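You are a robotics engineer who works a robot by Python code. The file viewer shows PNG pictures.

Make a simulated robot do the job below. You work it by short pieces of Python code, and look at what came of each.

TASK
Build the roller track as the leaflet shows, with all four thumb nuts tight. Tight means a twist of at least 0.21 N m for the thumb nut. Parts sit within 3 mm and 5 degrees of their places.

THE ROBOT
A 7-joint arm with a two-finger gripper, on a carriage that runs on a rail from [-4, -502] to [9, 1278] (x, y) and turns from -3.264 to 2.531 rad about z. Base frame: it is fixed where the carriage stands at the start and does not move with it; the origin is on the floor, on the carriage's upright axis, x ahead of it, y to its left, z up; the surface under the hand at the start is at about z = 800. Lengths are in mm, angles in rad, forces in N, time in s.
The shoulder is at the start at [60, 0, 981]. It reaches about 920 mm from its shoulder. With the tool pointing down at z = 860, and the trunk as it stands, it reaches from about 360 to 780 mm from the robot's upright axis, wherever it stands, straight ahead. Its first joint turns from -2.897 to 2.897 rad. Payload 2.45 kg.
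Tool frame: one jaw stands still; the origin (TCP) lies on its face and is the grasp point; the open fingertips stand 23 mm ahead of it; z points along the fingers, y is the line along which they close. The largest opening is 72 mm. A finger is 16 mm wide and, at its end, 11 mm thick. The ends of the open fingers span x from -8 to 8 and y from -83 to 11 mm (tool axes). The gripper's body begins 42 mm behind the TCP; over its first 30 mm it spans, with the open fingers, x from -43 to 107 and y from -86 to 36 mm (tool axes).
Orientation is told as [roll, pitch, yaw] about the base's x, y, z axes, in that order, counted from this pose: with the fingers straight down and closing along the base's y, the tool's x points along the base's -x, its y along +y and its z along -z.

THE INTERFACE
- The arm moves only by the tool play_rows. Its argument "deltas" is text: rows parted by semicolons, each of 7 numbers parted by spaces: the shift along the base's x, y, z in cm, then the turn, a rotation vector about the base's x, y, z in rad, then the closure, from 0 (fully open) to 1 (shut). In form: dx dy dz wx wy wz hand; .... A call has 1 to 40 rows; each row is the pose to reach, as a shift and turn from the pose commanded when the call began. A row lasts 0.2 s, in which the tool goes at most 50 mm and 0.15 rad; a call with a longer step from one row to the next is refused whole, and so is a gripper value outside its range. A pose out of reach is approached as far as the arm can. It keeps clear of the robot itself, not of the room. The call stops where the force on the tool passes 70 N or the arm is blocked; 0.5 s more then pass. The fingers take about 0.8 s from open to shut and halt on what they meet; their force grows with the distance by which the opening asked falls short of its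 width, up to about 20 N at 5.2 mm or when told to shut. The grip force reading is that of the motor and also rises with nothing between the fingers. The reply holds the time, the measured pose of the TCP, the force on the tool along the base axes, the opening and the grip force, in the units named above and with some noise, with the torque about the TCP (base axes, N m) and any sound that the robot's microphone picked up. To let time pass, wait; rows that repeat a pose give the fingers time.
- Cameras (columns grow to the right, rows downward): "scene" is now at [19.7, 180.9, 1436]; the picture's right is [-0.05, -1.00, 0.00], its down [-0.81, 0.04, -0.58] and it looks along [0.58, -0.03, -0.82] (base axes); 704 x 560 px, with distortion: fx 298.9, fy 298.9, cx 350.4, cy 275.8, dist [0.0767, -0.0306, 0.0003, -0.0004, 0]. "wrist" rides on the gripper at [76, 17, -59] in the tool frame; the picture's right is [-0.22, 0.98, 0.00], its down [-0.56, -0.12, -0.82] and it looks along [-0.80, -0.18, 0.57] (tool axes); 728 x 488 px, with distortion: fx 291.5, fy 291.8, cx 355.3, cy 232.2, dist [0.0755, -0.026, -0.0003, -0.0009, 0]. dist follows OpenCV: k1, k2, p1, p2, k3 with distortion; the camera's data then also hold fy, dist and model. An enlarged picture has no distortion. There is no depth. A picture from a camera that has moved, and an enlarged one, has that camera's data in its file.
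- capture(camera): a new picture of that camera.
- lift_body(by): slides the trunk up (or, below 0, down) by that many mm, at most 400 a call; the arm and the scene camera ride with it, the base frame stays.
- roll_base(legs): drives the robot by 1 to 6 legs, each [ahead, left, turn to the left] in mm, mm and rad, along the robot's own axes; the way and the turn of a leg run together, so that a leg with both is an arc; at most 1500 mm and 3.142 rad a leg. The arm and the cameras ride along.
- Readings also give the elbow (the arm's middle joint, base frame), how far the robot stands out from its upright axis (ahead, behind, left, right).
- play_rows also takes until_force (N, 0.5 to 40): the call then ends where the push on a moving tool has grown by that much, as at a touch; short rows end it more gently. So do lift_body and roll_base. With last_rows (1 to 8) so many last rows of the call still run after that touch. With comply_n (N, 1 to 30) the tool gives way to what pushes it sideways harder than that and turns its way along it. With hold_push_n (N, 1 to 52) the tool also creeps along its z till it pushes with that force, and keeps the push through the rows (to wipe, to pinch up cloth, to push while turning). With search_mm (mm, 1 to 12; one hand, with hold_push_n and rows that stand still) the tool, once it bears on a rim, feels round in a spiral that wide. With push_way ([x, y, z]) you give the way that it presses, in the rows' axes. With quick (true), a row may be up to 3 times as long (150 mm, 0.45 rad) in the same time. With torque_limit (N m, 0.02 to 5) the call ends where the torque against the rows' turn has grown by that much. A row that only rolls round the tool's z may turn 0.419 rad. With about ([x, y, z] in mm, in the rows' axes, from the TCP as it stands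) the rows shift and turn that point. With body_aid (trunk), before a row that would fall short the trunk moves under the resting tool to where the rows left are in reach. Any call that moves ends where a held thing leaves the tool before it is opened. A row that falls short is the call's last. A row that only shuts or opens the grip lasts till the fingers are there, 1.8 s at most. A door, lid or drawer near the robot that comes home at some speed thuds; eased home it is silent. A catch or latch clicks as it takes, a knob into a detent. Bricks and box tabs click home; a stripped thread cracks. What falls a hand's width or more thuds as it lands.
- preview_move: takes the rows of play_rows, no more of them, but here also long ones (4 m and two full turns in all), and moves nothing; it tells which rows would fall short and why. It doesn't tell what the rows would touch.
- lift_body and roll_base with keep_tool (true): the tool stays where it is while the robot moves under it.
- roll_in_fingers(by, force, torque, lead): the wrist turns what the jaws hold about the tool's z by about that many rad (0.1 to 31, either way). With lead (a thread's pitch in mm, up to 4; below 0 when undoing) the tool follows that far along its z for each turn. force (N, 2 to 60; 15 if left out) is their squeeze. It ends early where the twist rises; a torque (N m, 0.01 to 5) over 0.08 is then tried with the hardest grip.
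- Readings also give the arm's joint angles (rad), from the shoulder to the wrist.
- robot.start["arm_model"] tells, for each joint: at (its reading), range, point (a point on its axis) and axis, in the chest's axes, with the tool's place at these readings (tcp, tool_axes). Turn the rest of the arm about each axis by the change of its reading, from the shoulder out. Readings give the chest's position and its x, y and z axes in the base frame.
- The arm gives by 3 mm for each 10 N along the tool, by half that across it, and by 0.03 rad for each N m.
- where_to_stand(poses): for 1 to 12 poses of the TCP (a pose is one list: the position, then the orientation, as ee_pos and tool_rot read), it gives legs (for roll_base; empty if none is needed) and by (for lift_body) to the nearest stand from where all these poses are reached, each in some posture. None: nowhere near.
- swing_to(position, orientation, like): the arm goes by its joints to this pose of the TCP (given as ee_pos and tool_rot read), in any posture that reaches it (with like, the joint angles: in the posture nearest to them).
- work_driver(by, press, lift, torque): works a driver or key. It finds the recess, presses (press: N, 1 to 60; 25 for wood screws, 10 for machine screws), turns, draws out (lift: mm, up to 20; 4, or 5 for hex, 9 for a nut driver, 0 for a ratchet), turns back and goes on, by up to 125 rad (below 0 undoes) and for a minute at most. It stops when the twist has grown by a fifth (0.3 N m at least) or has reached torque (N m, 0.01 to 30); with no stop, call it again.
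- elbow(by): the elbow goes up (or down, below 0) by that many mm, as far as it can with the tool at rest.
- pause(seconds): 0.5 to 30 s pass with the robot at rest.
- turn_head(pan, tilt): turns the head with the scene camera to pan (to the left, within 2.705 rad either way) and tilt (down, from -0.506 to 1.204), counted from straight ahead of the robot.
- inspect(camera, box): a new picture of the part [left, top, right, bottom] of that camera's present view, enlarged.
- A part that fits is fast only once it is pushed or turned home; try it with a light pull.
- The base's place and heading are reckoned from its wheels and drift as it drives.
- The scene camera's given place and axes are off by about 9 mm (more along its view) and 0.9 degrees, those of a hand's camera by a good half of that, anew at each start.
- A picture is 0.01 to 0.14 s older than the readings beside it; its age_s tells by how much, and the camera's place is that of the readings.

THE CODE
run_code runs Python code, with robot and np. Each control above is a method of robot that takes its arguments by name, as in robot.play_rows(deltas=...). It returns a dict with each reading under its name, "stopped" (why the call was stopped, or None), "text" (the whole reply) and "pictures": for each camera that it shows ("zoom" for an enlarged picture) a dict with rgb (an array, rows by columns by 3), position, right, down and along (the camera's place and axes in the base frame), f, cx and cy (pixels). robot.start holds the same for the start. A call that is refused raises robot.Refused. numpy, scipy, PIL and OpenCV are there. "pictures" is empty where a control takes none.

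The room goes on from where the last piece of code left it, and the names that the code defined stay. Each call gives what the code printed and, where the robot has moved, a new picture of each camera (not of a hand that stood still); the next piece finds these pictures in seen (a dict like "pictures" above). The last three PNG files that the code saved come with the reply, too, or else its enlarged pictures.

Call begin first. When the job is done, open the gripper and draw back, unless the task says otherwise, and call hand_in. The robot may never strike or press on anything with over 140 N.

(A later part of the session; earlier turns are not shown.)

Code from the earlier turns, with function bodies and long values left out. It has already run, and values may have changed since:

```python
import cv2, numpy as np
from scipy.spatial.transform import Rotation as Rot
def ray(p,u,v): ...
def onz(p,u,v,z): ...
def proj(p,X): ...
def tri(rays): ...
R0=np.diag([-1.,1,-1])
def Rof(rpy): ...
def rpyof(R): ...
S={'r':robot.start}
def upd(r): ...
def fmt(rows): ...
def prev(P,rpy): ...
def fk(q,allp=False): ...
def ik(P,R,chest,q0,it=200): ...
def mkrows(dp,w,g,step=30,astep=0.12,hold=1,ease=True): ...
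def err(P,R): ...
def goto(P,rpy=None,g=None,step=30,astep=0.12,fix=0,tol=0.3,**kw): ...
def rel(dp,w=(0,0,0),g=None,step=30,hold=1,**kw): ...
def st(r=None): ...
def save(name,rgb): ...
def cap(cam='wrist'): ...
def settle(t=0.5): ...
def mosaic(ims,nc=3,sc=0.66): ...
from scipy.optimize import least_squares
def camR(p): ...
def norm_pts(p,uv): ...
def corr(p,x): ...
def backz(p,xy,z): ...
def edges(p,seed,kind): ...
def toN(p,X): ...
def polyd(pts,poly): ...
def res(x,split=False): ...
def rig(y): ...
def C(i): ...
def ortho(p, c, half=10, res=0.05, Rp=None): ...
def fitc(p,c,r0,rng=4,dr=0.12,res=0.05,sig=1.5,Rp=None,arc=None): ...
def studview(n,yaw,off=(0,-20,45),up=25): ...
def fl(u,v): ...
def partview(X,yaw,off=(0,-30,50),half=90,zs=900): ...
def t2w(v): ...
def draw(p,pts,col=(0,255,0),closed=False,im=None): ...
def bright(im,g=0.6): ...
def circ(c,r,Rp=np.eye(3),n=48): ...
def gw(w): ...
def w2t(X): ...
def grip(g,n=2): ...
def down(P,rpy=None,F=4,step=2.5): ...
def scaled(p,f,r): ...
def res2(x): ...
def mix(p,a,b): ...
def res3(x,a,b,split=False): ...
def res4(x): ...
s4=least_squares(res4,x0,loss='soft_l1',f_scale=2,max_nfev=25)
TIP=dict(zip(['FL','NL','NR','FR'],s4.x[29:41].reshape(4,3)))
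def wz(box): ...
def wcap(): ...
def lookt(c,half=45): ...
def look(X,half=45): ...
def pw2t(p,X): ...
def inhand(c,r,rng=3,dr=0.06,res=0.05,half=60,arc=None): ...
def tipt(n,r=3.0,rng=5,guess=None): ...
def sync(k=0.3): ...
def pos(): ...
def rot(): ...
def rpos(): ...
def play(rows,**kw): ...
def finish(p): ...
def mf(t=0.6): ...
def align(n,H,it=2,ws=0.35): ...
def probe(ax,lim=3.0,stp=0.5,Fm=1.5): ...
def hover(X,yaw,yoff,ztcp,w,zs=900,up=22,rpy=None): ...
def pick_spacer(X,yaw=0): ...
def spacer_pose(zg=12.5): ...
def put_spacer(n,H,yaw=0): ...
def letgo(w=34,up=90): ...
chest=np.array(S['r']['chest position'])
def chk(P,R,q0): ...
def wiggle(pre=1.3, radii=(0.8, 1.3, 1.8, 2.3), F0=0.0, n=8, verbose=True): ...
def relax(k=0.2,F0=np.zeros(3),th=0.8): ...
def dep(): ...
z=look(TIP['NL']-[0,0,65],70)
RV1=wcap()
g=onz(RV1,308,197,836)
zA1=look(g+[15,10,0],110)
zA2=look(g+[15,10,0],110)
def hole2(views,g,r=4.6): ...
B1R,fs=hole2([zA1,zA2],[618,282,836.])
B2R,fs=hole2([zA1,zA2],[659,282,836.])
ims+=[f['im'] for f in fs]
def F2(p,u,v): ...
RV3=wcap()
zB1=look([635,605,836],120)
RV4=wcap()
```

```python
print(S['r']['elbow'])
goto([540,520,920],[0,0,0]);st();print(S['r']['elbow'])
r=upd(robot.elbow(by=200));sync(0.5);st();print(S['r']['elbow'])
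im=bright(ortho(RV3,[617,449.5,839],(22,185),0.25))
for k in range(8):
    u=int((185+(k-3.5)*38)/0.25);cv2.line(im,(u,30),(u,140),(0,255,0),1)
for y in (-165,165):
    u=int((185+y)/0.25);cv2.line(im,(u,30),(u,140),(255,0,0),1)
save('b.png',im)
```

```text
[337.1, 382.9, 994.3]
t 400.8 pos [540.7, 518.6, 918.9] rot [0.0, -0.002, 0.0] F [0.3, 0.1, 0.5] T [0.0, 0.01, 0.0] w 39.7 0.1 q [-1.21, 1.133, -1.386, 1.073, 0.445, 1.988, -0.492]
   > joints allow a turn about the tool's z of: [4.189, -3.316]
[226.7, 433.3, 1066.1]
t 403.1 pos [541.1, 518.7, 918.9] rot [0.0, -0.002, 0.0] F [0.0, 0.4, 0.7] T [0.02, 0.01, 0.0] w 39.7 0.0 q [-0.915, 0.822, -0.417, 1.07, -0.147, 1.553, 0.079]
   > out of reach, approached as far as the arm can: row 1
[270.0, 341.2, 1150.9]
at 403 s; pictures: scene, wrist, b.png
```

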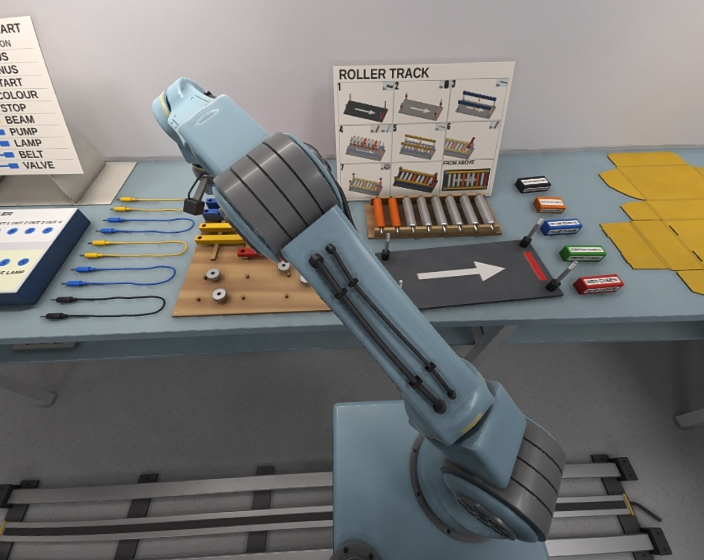

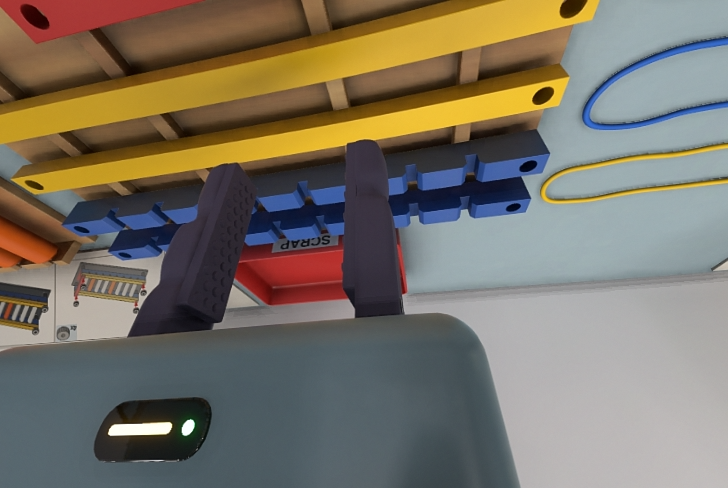

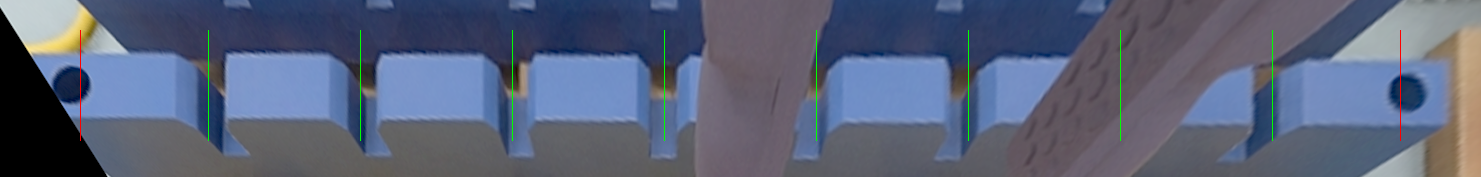

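```python
W=wcap()
for nm,g in [('B1L',[618,615,839.]),('B2L',[658.5,615,839.])]:
    z=look(g,60);f=fitc(z,g,4.85,rng=5,dr=0.06);print(nm,f['X'],f['r'],scaled(z,f,4.87))
print('tray front top',tri([ray(RV1,635,203),ray(RV4,302,252)]),tri([ray(RV1,404,230),ray(RV4,113,279)]))
save('c.png',bright(ortho(RV1,[690,440,830],(60,120),0.3)))
def sraw(box): return robot.inspect(camera='scene',box=[int(b) for b in box])['pictures']['zoom']
sA=sraw([360,220,460,320]);sB=sraw([490,205,600,315])
save('a.png',sA['rgb']);save('b.png',sB['rgb'])
for p in (sA,sB): print(p['rgb'].shape,{n:proj(p,TIP[n])[0].round().tolist() for n in TIP})
```

```text
B1L [617.84 615.48 839.  ] 4.908999999999999 [616.66 614.86 840.12]
B2L [658.25 615.31 839.  ] 4.883999999999999 [657.71 615.08 839.41]
tray front top (array([702.43, 527.75, 815.67]), [0.4070416931136933, 0.4070416931136136]) (array([701.93, 345.36, 818.02]), [2.1967526803360324, 2.1967526803361386])
(563, 704, 3) {'FL': [203.0, 41.0], 'NL': [271.0, 301.0], 'NR': [1202.0, 196.0], 'FR': [1040.0, -50.0]}
(563, 704, 3) {'FL': [-463.0, 110.0], 'NL': [-400.0, 350.0], 'NR': [459.0, 253.0], 'FR': [310.0, 27.0]}
at 403 s; pictures: c.png, a.png, b.png
```

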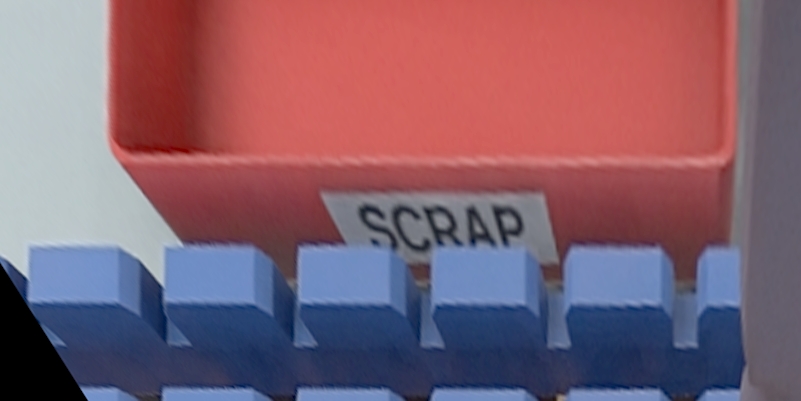

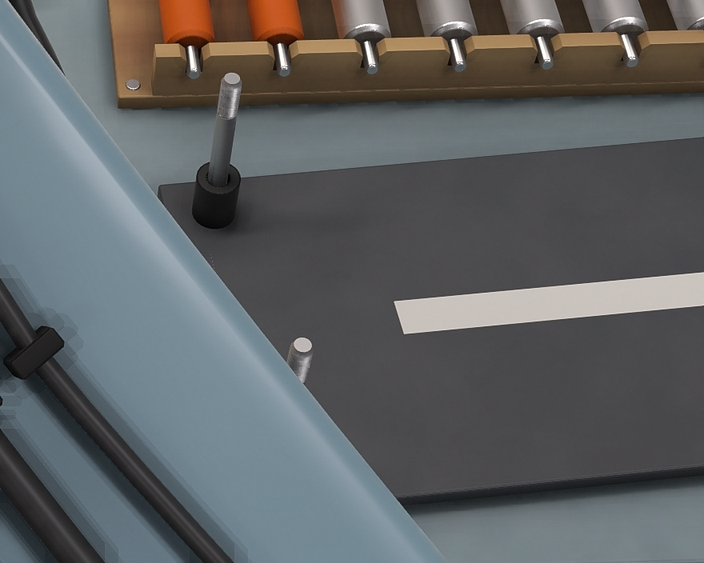

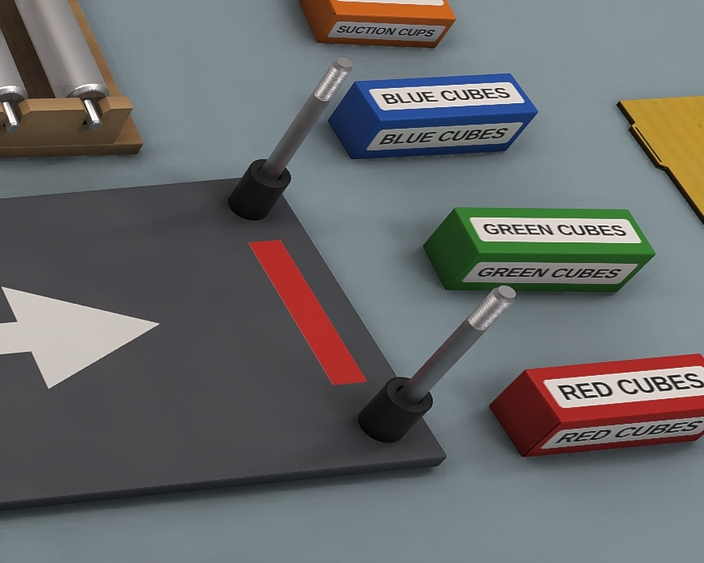

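```python
ZP=s4.x[6];ARW=np.c_[s4.x[7:21].reshape(7,2),np.full(7,ZP)];RED=np.c_[s4.x[21:29].reshape(4,2),np.full(4,ZP)]
LOC={'FL':(62,165,80),'NL':(-62,165,80),'NR':(-62,-165,90),'FR':(62,-165,90)}
def Rz(a): return Rot.from_euler('z',a).as_matrix()
t=least_squares(lambda x:np.concatenate([x[:3]+Rz(x[3])@LOC[n]-TIP[n] for n in LOC]),[425,18,808,0.07]);print(t.x.tolist(),t.fun.reshape(4,3))
PL0=t.x[:3].copy();PA=t.x[3]
def pl(v): return PL0+np.array(v,float)@Rz(PA).T
print((ARW-PL0)@Rz(PA));print((RED-PL0)@Rz(PA))
TIP={n:pl(LOC[n]) for n in LOC}
obs=[(sA,TIP['FL'],(232,78)),(sA,TIP['NL'],(303,345)),(sB,TIP['FR'],(343,64)),(sB,TIP['NR'],(506,292)),(sA,ARW[0],(394,301)),(sA,ARW[6],(404,334)),(sB,ARW[3],(161,324)),(sB,ARW[2],(2,287)),(sB,ARW[4],(50,389)),(sB,RED[0],(248,242)),(sB,RED[1],(280,240)),(sB,RED[2],(366,381)),(sB,RED[3],(333,384))]
t=least_squares(lambda x:np.concatenate([proj(corr(p,x*[1,1,1,.01,.01,.01]),X)[0]-uv for p,X,uv in obs]),np.zeros(6));print(t.x,t.fun.reshape(-1,2).T)
HS_=t.x*[1,1,1,.01,.01,.01]
def scam(): return corr(robot.capture(camera='scene')['pictures']['scene'],HS_)
SC=scam()
def slook(X,half=30):
    u,v=proj(SC,X)[0];h=half*0.8
    return corr(sraw([u-half,v-h,u+half,v+h]),HS_)
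B1L=np.array([617.5,615.0,839]);B2L=np.array([658.0,615.0,839])
M=(B1L+B1R)/2;a=np.arctan2(*(B1L-B1R)[[1,0]])-np.pi/2;print(M,a)
goto([560,450,910],[0,0,-0.7],g=gw(26));hover(M,-np.pi/2+a,-11,844,26,zs=905,up=28);st()
z=wcap();save('a.png',bright(ortho(z['T'],[0,-10,pw2t(z,M)[2]],(90,45),0.2,R0)))
```

```text
[425.6674464207658, 18.468598424289254, 808.6343896344611, 0.06964450723617634] [[ 0.31 -0.75 -0.15]
 [-0.34  0.06 -0.11]
 [-0.21  0.12  0.8 ]
 [ 0.25  0.56 -0.54]]
[[  7.51 102.53   0.07]
 [  7.89 -34.56   0.07]
 [ 28.09 -34.53   0.07]
 [ -0.15 -96.73   0.07]
 [-28.76 -34.68   0.07]
 [ -8.57 -34.62   0.07]
 [ -8.92 102.54   0.07]]
[[  40.4  -155.95    0.07]
 [  40.48 -171.75    0.07]
 [ -40.17 -171.92    0.07]
 [ -40.25 -156.25    0.07]]
[-9.03 -7.59  8.42  1.11 -0.17 -0.31] [[ 2.26  1.16  1.12 -1.9  -1.09 -0.96 -0.58 -0.88 -1.56  0.09  0.95  1.49 -0.28]
 [-0.75 -0.96 -2.42 -0.42  1.53  1.82 -0.2  -0.42  1.01  0.05 -1.09  0.69  1.27]]
[616.72 449.76 839.07] -0.0047108629829302195
t 409.0 pos [628.7, 450.5, 872.3] rot [-0.003, 0.005, -1.574] F [0.3, 0.1, -0.7] T [0.01, 0.02, -0.01] w 25.7 0.0 q [-0.864, 1.03, -0.808, 0.965, 0.195, 1.648, 1.29]
   > mean force: [-0.1, 0.09, 0.12]
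at 409 s; pictures: scene, wrist, a.png
```

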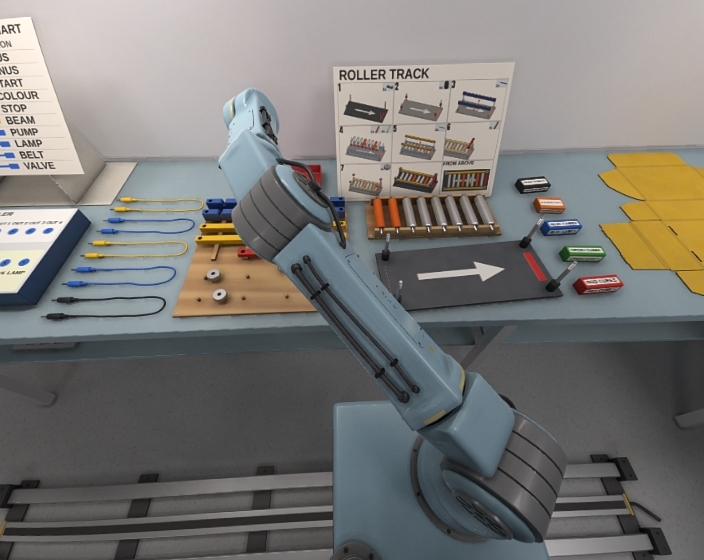

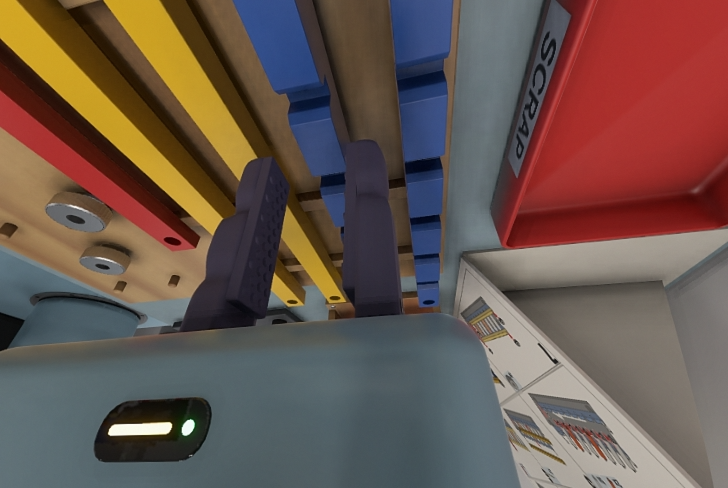

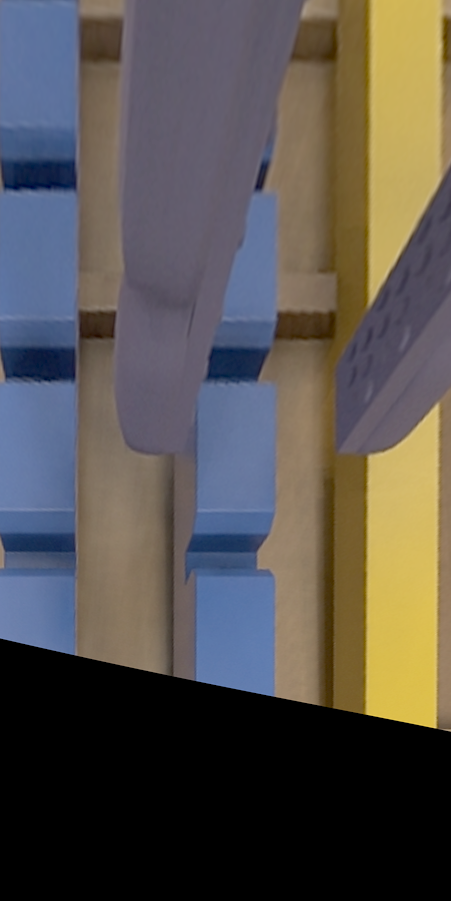

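```python
rel(rot()@[-0.9,-2.2,0]);r=rel([0,0,843.5-pos()[2]],step=3,until_force=4);print(mf());st()
z=wz([200,0,500,200]);save('a.png',bright(ortho(z['T'],[0,-10,pw2t(z,M)[2]],(55,25),0.12,R0)))
print(pw2t(z,M))
```

```text
[-0.03 -0.03  0.05]
t 412.8 pos [624.6, 449.7, 844.4] rot [-0.003, 0.004, -1.575] F [0.5, -0.5, -0.8] T [-0.01, 0.03, 0.02] w 25.7 0.1 q [-0.878, 1.049, -0.798, 1.021, 0.243, 1.564, 1.304]
   > mean force: [-0.03, -0.03, 0.05]
[-0.13 -8.96  5.01]
at 413 s; pictures: scene, wrist, a.png
```

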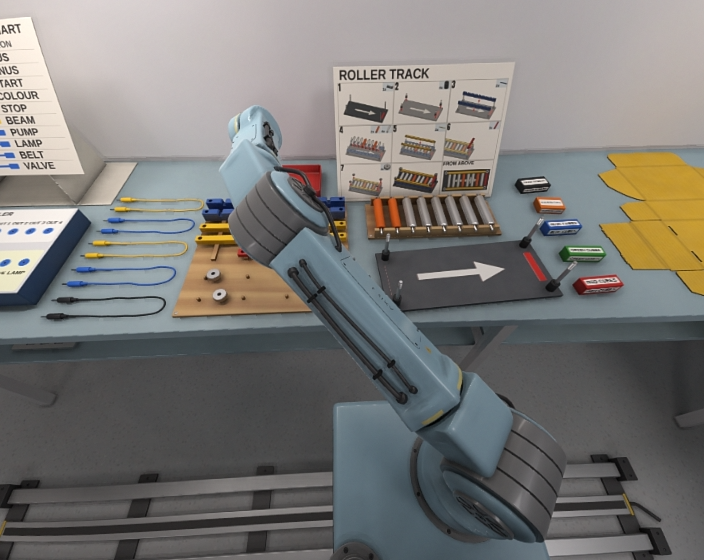

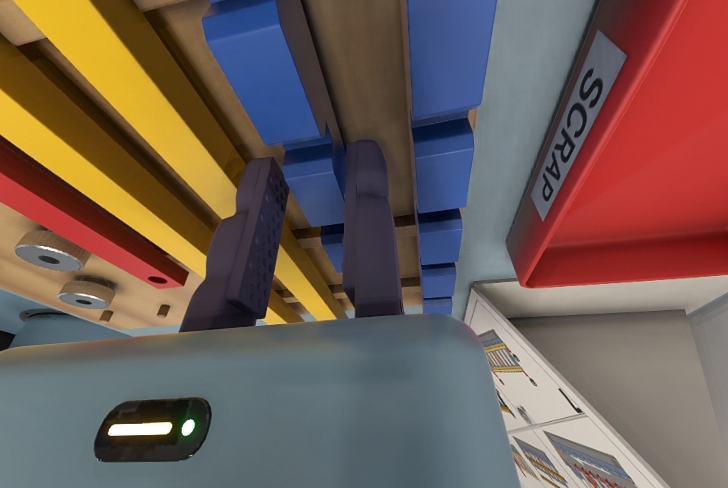

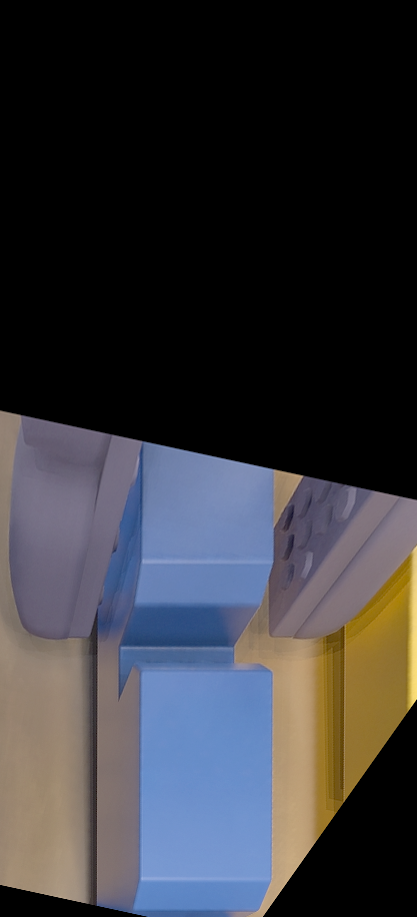

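```python
rel(rot()@[0,-1.3,0]);grip(1.0);print(mf());st()
rel([0,0,12],step=2);print(mf());st()
rel([0,0,45],step=8);print(mf(1.0));st()
z=wz([180,0,560,255]);save('a.png',bright(ortho(z['T'],[0,-8,5],(55,25),0.1,R0)));save('b.png',bright(z['rgb']))
```

```text
[-0.3   0.66 -0.05]
t 415.1 pos [623.8, 449.4, 844.0] rot [-0.003, -0.002, -1.575] F [0.0, 0.5, -0.3] T [0.01, -0.03, -0.05] w 15.8 19.8 q [-0.883, 1.047, -0.801, 1.026, 0.236, 1.564, 1.306]
   > mean force: [-0.3, 0.66, -0.05]
[ 0.09 -0.05 -3.29]
t 417.7 pos [623.6, 449.6, 856.3] rot [-0.001, -0.005, -1.572] F [0.0, 0.8, -3.6] T [0.0, -0.04, 0.04] w 15.8 19.3 q [-0.881, 1.035, -0.803, 1.012, 0.215, 1.592, 1.302]
   > mean force: [0.09, -0.05, -3.29]
[-0.26 -0.07 -3.29]
t 420.9 pos [625.0, 448.9, 901.7] rot [-0.001, -0.005, -1.572] F [0.0, -0.4, -3.5] T [-0.04, -0.01, 0.0] w 15.8 19.7 q [-0.86, 0.998, -0.806, 0.925, 0.131, 1.721, 1.285]
   > mean force: [-0.26, -0.07, -3.29]
at 421 s; pictures: scene, wrist, a.png, b.png
```

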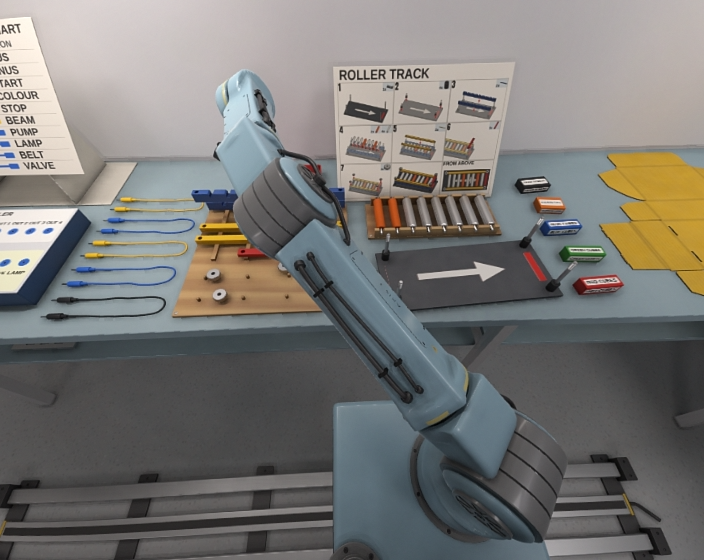

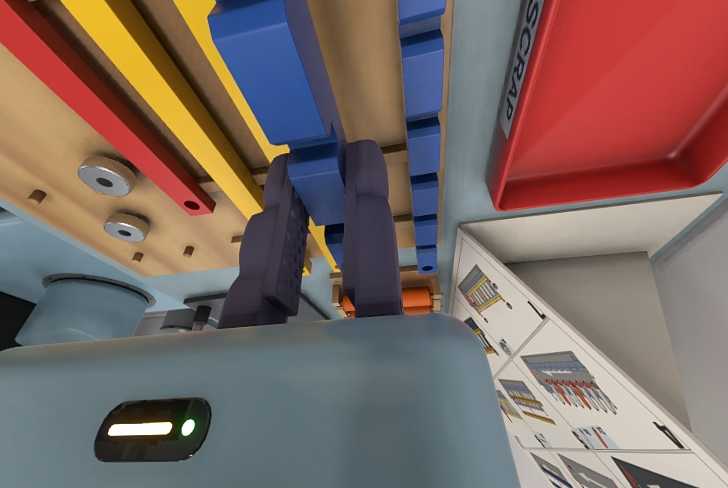

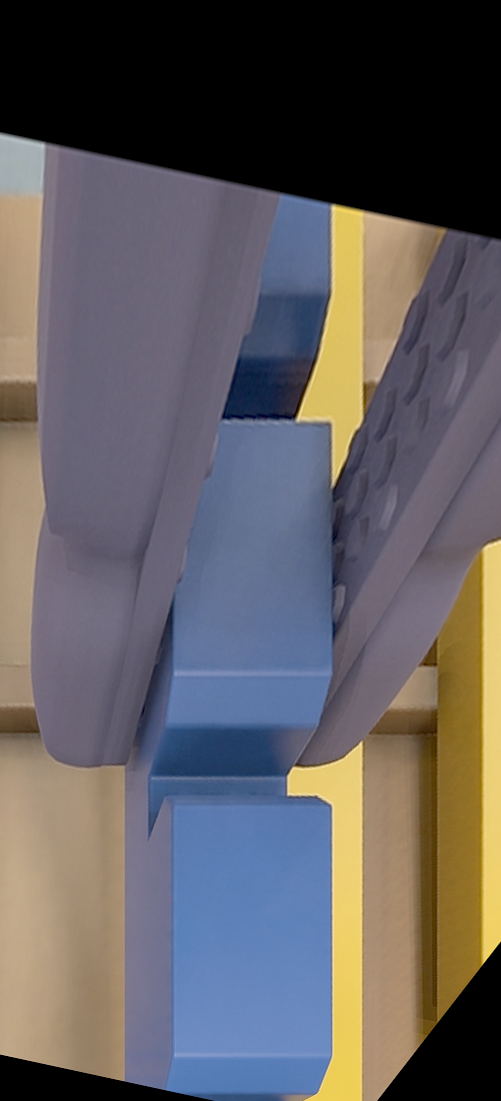

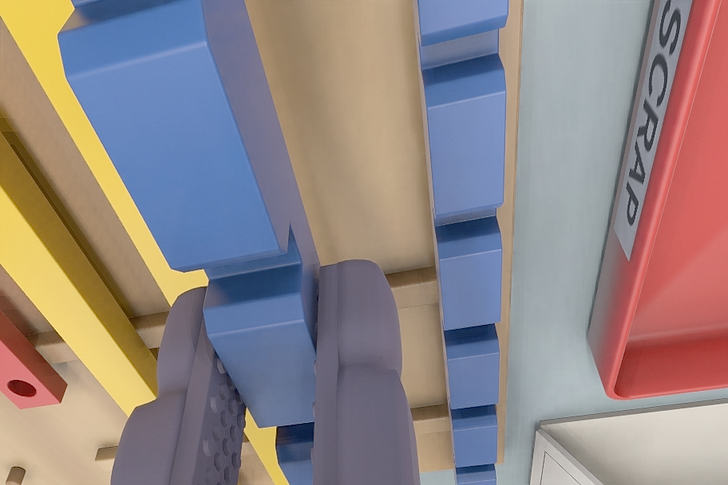

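```python
HR=np.array([0.2,-8.0,28.5]);RR=Rof([0,0,-np.pi/2+PA])
goto([560,440,925],step=15);goto([510,380,955],RR,step=18)
r=upd(robot.elbow(by=150));sync(0.3);st()
P=pl([62,0,90+12])-RR@HR;goto([P[0],P[1],955],RR,step=20);goto(P,RR,step=6);print(mf());st();print(S['r']['elbow'])
```

```text
t 426.1 pos [510.2, 380.5, 954.5] rot [0.004, 0.005, -1.505] F [0.8, 0.2, -2.9] T [-0.01, -0.04, 0.05] w 15.4 19.8 q [-0.808, 0.499, -0.37, 1.546, -0.18, 1.332, 1.525]
   > out of reach, approached as far as the arm can: row 1
[ 0.21  0.17 -3.05]
t 432.5 pos [495.8, 23.5, 938.6] rot [0.004, 0.005, -1.505] F [0.3, 0.3, -2.8] T [0.0, -0.01, 0.01] w 15.4 20.3 q [-0.229, 0.328, -0.504, 1.897, -0.11, 1.129, 0.831]
   > mean force: [0.21, 0.17, -3.05]
[227.2, 116.0, 1276.7]
at 433 s; pictures: scene, wrist
```

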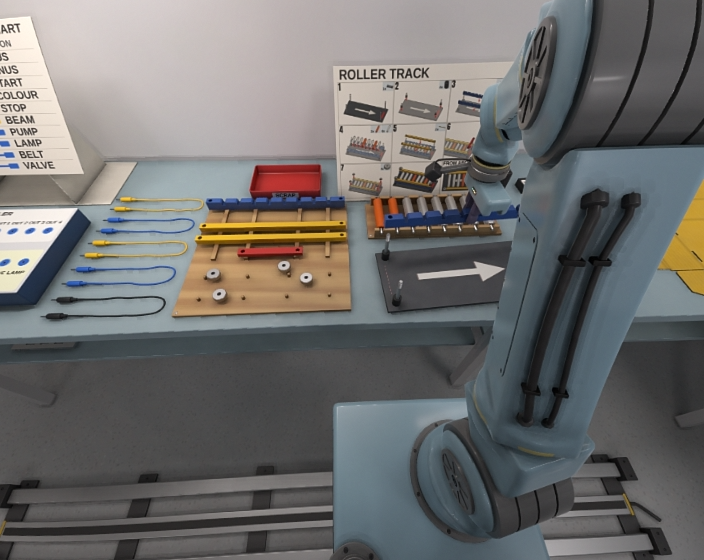

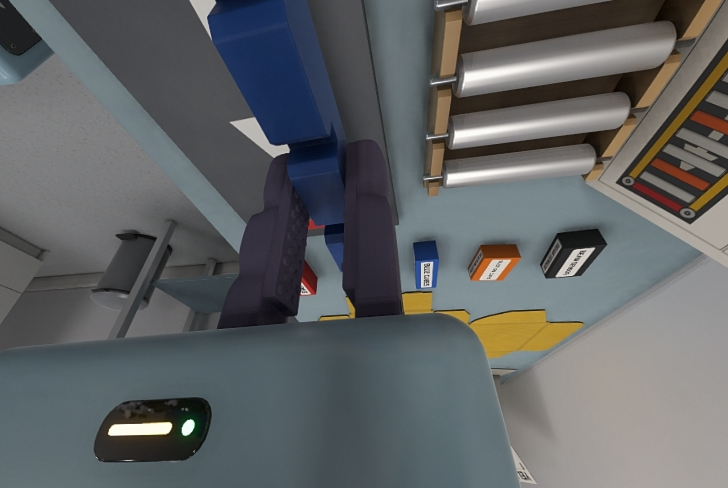

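```python
def ik3(P,R,q0,j3):
    q=np.array(q0,float);P=np.array(P)-chest;free=[0,1,3,4,5,6]
    for j in np.linspace(q[2],j3,12):
        q[2]=j
        for k in range(30):
            p,Rr,Ps,As=fk(q,True);e=np.r_[(P-p)/300,Rot.from_matrix(R@Rr.T).as_rotvec()]
            if np.linalg.norm(e)<1e-5: break
            J=np.vstack([np.cross(As,p-Ps).T/300,As.T])[:,free];q[free]+=np.linalg.solve(J.T@J+1e-5*np.eye(6),J.T@e)
    return q
def set_j3(j3,stepj=0.25):
    q=np.array(S['r']['joint angles']);P=pos();R=rot();n=int(np.ceil(abs(j3-q[2])/stepj))
    for j in np.linspace(q[2],j3,n+1)[1:]:
        q=ik3(P,R,q,j)
        r=upd(robot.swing_to(position=P.tolist(),orientation=rpyof(R).tolist(),like=q.tolist()))
        if r['stopped']: print(r['stopped']);break
    sync(0.3)
q=np.array(S['r']['joint angles'])
for j3 in [0,0.4,0.7,1.0]:
    qq=ik3(pos(),rot(),q,j3);Ps=fk(qq,True)[2]+chest;print(qq,Ps[3].round(),proj(SC,Ps[[2,3,4]]).round().tolist(),proj(SC,[TIP['FR'],TIP['NR']]).round().tolist())
rel([0,0,25],step=8);set_j3(0.6);st();print(S['r']['elbow'])
```

```text
[ 0.18  0.3   0.    1.9  -0.3   1.11  1.02] [ 215.   73. 1279.] [[540.0, 412.0], [724.0, 75.0], [619.0, 58.0]] [[543.0, 217.0], [576.0, 262.0]]
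[ 0.5   0.32  0.4   1.9  -0.45  1.12  1.17] [ 209.   37. 1277.] [[552.0, 413.0], [777.0, 88.0], [651.0, 62.0]] [[543.0, 217.0], [576.0, 262.0]]
[ 0.73  0.36  0.7   1.9  -0.59  1.15  1.29] [ 206.    5. 1271.] [[562.0, 414.0], [807.0, 106.0], [676.0, 68.0]] [[543.0, 217.0], [576.0, 262.0]]
[ 0.93  0.46  1.    1.9  -0.78  1.21  1.43] [ 205.  -38. 1257.] [[574.0, 415.0], [826.0, 133.0], [700.0, 81.0]] [[543.0, 217.0], [576.0, 262.0]]
t 439.1 pos [495.9, 24.0, 963.9] rot [0.004, 0.005, -1.505] F [-0.2, 0.1, -2.7] T [-0.03, -0.02, 0.01] w 15.4 19.7 q [0.6, 0.3, 0.529, 1.852, -0.504, 1.213, 1.166]
[197.9, 30.4, 1277.3]
at 439 s; pictures: scene, wrist
```

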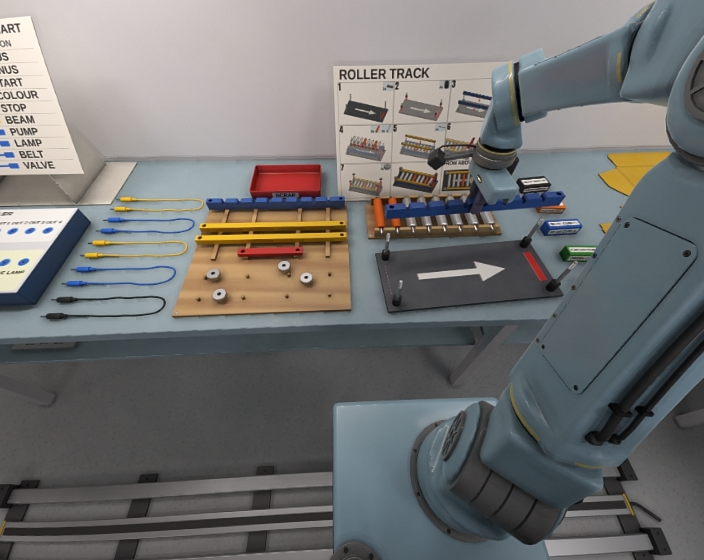

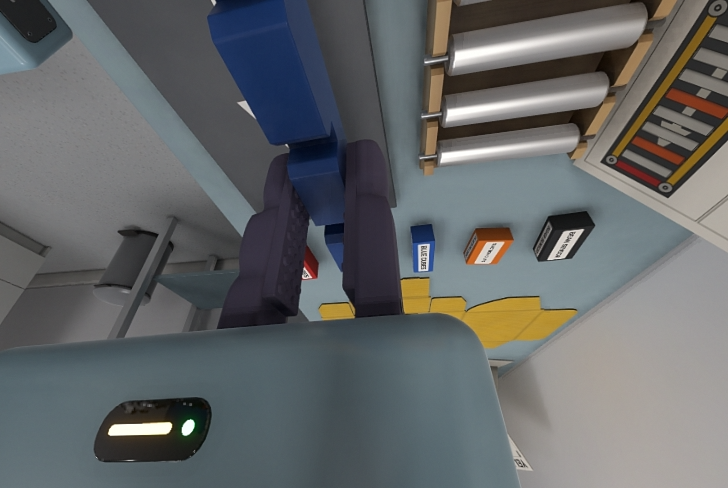

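```python
SOFF={}
ims=[]
for n in TIP:
    z=slook(TIP[n],25);f=fitc(z,TIP[n],3.0,rng=2,dr=0.08,sig=3);SOFF[n]=f['X']-TIP[n];print(n,SOFF[n],f['r']);ims.append(f['im'])
def bar_pose(ends,HR,th,L=165,rh=4.9,verbose=True):
    # ends: the two studs, first the one on the tool's +x side
    c0=pos()+rot()@(HR-[0,0,th]);u0=rot()[:,0];yaw0=np.arctan2(u0[1],u0[0]);pit0=np.arcsin(u0[2])
    rays=[];ims=[]
    for n,sg in zip(ends,(1,-1)):
        g=c0+sg*L*u0;z=slook(g-[0,0,10],28);f=fitc(z,g+SOFF[n],rh,rng=4,dr=0.05,sig=3);ims.append(bright(f['im']))
        X=f['X']-SOFF[n];d=X-z['position'];rays.append((z['position'],d/np.linalg.norm(d)));ims.append(cv2.resize(bright(z['rgb']),(375,300),interpolation=cv2.INTER_AREA))
        if verbose: print(' ',n,'raw offset',(X-TIP[n]))
    def ends_(x):
        u=np.array([np.cos(x[3])*np.cos(x[4]),np.sin(x[3])*np.cos(x[4]),np.sin(x[4])]);return x[:3]+L*u,x[:3]-L*u
    def f(x):
        o=[np.cross(E-r_[0],r_[1])/0.15 for E,r_ in zip(ends_(x),rays)]
        return np.r_[o[0],o[1],(x[:3]-c0)/[0.8,0.8,0.7],(x[3]-yaw0)/0.005,(x[4]-pit0)/0.012]
    t=least_squares(f,np.r_[c0,yaw0,pit0],x_scale=[1,1,1,.005,.005]);A,B=ends_(t.x)
    eA=A-[0,0,th]-TIP[ends[0]];eB=B-[0,0,th]-TIP[ends[1]]
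    if verbose: print(' ',ends[0],eA,ends[1],eB,'cost',round(t.cost,1),'dc',t.x[:3]-c0,'dyaw,dpit mrad',(t.x[3:]-[yaw0,pit0])*1000)
    save('m.png',mosaic(ims,2,1))
    return eA,eB,t.x
save('a.png',mosaic(ims,4,1))
goto(P,RR,step=6);print(mf())
eA,eB,x=bar_pose(('FL','FR'),HR,24)
```

```text
FL [-0.31  0.89  0.  ] 2.9725
NL [-0.14  0.53  0.  ] 2.9725
NR [ 0.1  -1.09  0.  ] 2.9725
FR [-0.26  0.05  0.  ] 2.9225000000000003
[ 0.2   0.29 -3.6 ]
  FL raw offset [ 4.2  -0.42 46.41]
  FR raw offset [ 0.18 -0.24 35.91]
  FL [ 1.97  0.07 24.43] FR [-0.01 -0.06 12.06] cost 2.6 dc [1.01 0.06 1.09] dyaw,dpit mrad [-4.86  5.7 ]
at 441 s; pictures: scene, wrist, a.png, m.png
```

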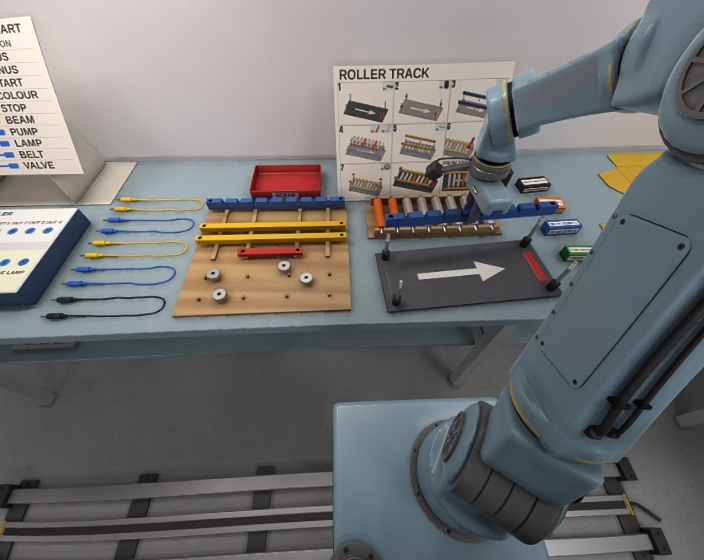

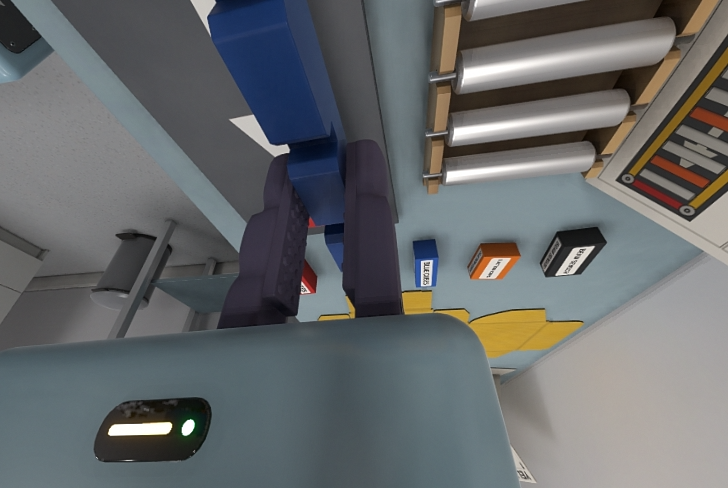

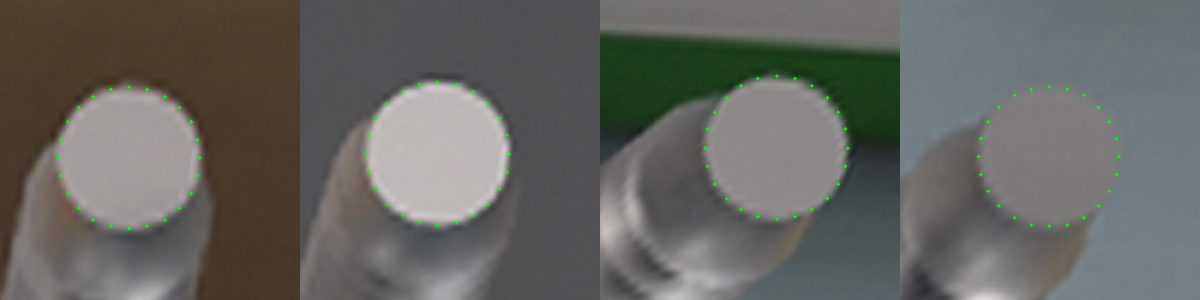

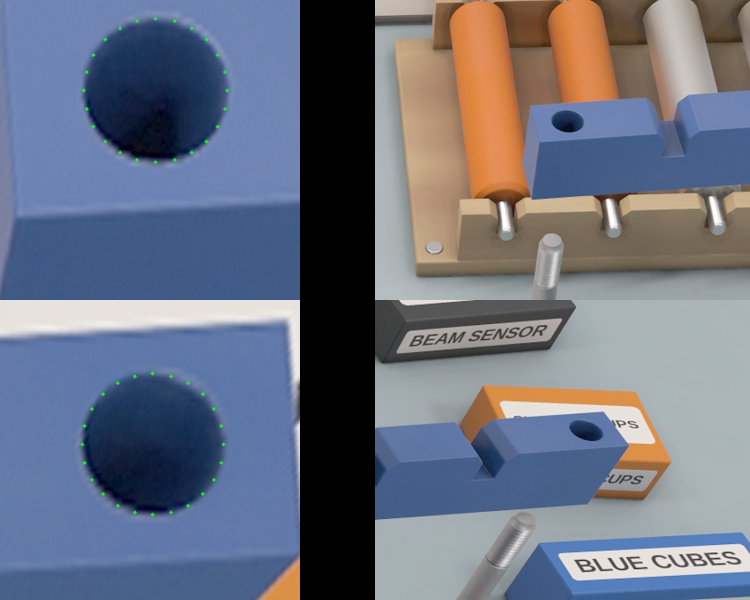

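```python
def wrench(n=2):
    Fs=[];Ts=[]
    for i in range(n):
        r=settle(0.5);Fs.append(r['mean force']);Ts.append(r['torque'])
    return np.mean(Fs,0),np.mean(Ts,0)
def creep(dz,W0,step=1.0,Tth=0.09,Fth=1.3,verbose=False):
    n=int(np.ceil(dz/step))
    for i in range(n):
        r=play([[0,0,-dz/n/10,0,0,0,S['g']]])
        T=np.array(r['torque'])-W0[1];F=np.array(r['force'])-W0[0]
        if verbose: print('   ',rpos()[2],F,T)
        if np.linalg.norm(T[:2])>Tth*0.8 or F[2]>Fth:
            F,T=wrench(2);F=F-W0[0];T=T-W0[1]
            if np.linalg.norm(T[:2])>Tth or F[2]>Fth:
                print(' touch at z',pos()[2].round(1),'F',F,'T',T);return True,F,T
    F,T=wrench(1);F=F-W0[0];T=T-W0[1];print(' free to z',pos()[2].round(1),'F',F,'T',T);return False,F,T
W0=wrench(5);print(W0)
rel([-0.75,0,0],[0,0,0.0045]);rel([0,0,-8],step=4);settle()
eA,eB,x=bar_pose(('FL','FR'),HR,24)
hit,F,T=creep(9,W0)
eA,eB,x=bar_pose(('FL','FR'),HR,24)
```

```text
(array([-0.02, -0.16, -3.33]), array([ 0.  , -0.03,  0.  ]))
  FL raw offset [-0.06  1.09 38.19]
  FR raw offset [ 0.79  1.35 28.79]
  FL [-0.55  1.15 14.64] FR [0.87 1.25 4.7 ] cost 2.7 dc [0.88 1.62 0.18] dyaw,dpit mrad [0.03 1.62]
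 free to z 921.3 F [-0.14  0.14  0.11] T [-0.02  0.02  0.01]
  FL raw offset [-0.32  0.62 27.37]
  FR raw offset [-0.36  1.32 18.97]
  FL [-1.22  0.79  4.24] FR [ 0.1   0.88 -5.47] cost 1.7 dc [0.71 1.21 0.21] dyaw,dpit mrad [-1.13  3.94]
at 451 s; pictures: scene, wrist, m.png
```

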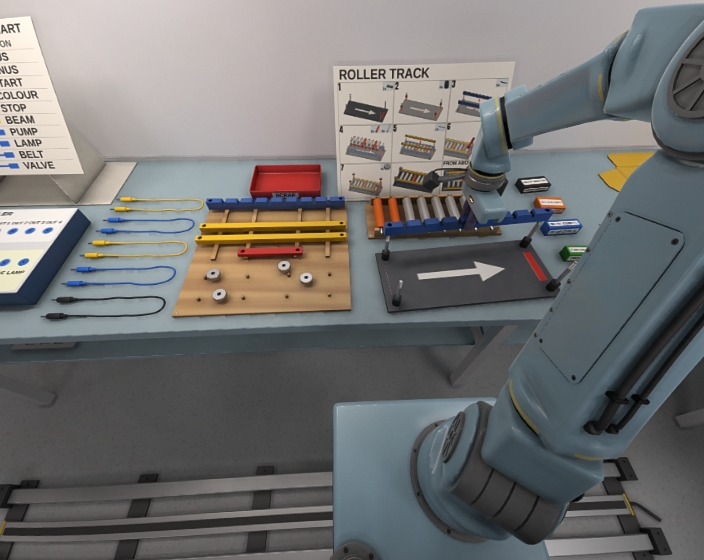

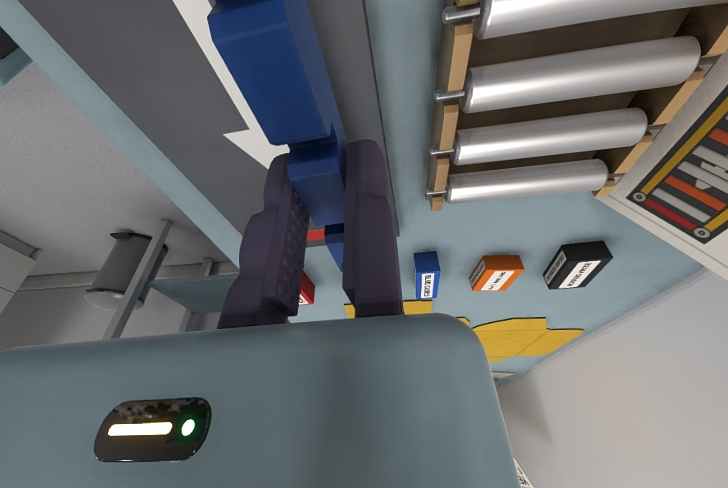

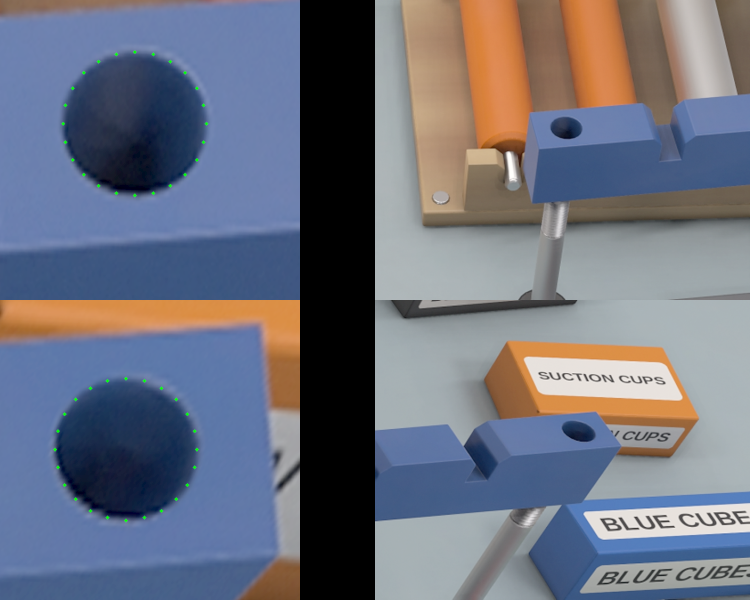

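```python
rel([0.5,-0.6,0],[0,0,-0.001]);settle()
eA,eB,x=bar_pose(('FL','FR'),HR,24)
hit,F,T=creep(9,W0)
eA,eB,x=bar_pose(('FL','FR'),HR,24)
if not hit:
    hit,F,T=creep(20,W0)
    eA,eB,x=bar_pose(('FL','FR'),HR,24)
```

```text
FL raw offset [-0.06  0.58 27.15]
  FR raw offset [-0.11  1.09 18.77]
  FL [-0.71  0.69  3.78] FR [ 0.24  0.76 -5.57] cost 1.9 dc [0.63 1.37 0.14] dyaw,dpit mrad [-1.56  2.91]
 free to z 912.7 F [0.3  0.12 0.05] T [-0.01  0.07 -0.  ]
  FL raw offset [ 1.13 -0.29 18.74]
  FR raw offset [ 0.71  0.08 10.39]
  FL [-0.04 -0.05 -4.11] FR [  0.79   0.01 -13.7 ] cost 1.3 dc [0.79 0.66 0.53] dyaw,dpit mrad [-2.51  3.74]
 free to z 893.2 F [0.39 0.34 0.38] T [-0.   -0.   -0.01]
  FL raw offset [-0.7   0.06 -0.71]
  FR raw offset [-1.    0.75 -9.13]
  FL [ -1.12   0.12 -24.28] FR [ -0.37   0.17 -33.75] cost 1.1 dc [ 0.2   1.09 -0.1 ] dyaw,dpit mrad [-1.77  3.19]
at 467 s; pictures: scene, wrist, m.png
```

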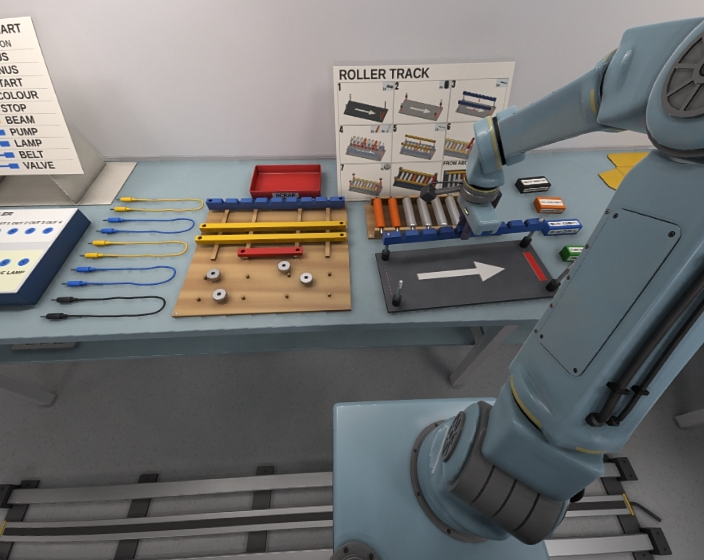

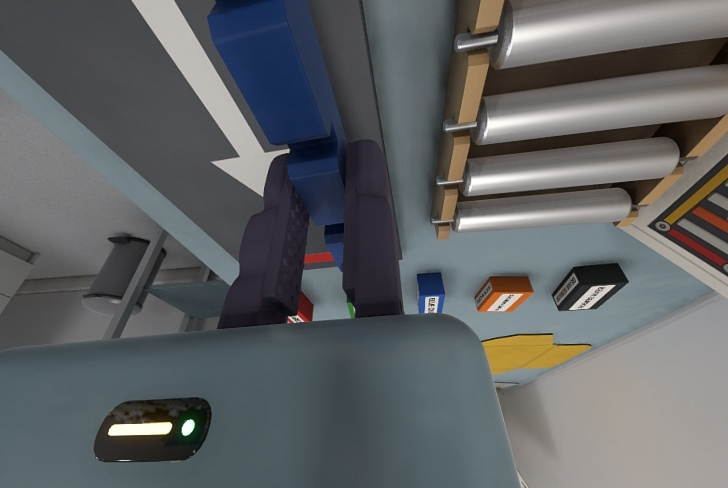

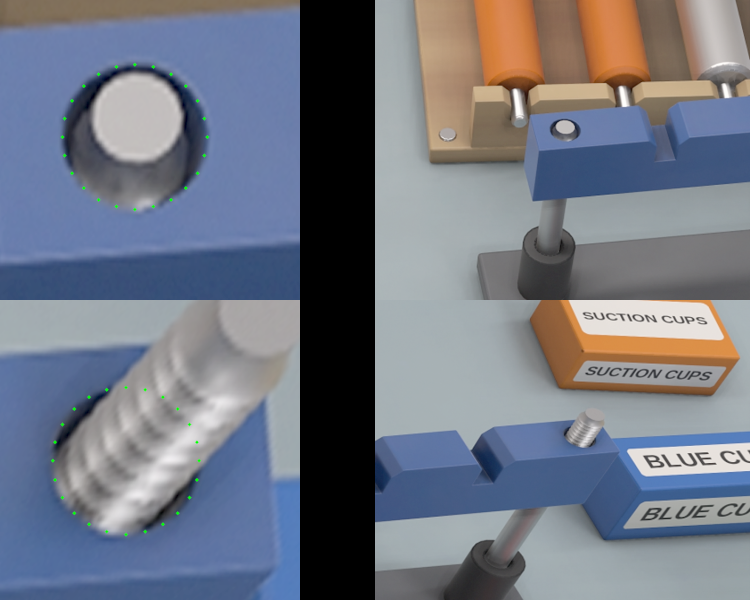

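```python
hit,F,T=creep(30,W0,step=2,Tth=0.13,Fth=1.8)
if not hit: hit,F,T=creep(7,W0,step=0.8,Tth=0.25,Fth=2.2)
st()
bot=(rpos()+rot()@HR)[2];print('bottom z',bot)
if hit and bot<832.5:
    grip(gw(26));rel(rot()@[0,1.5,0]);rel([0,0,70],step=12);settle();st()
    save('a.png',mosaic([bright(slook(TIP[n]-[0,0,45],35)['rgb']) for n in ('FL','FR')],2,0.7))
```

```text
free to z 862.7 F [-0.4   0.08 -0.26] T [ 0.01  0.08 -0.05]
 touch at z 859.2 F [-0.22  0.12  5.85] T [-0.04  0.05 -0.04]
t 477.8 pos [494.9, 22.8, 860.0] rot [0.002, -0.003, -1.495] F [-0.5, 0.4, 2.8] T [-0.15, 0.02, -0.1] w 15.4 19.7 q [0.555, 0.447, 0.49, 2.007, -0.538, 0.881, 1.382]
   > mean force: [-0.26, 0.05, 2.57]
bottom z 831.4858860784416
t 482.0 pos [495.7, 23.3, 927.8] rot [0.002, -0.003, -1.495] F [0.3, 0.0, 0.2] T [-0.03, 0.01, 0.01] w 25.8 0.1 q [0.579, 0.344, 0.513, 1.909, -0.508, 1.098, 1.23]
   > mean force: [-0.18, 0.16, 0.3]
at 482 s; pictures: scene, wrist, a.png
```

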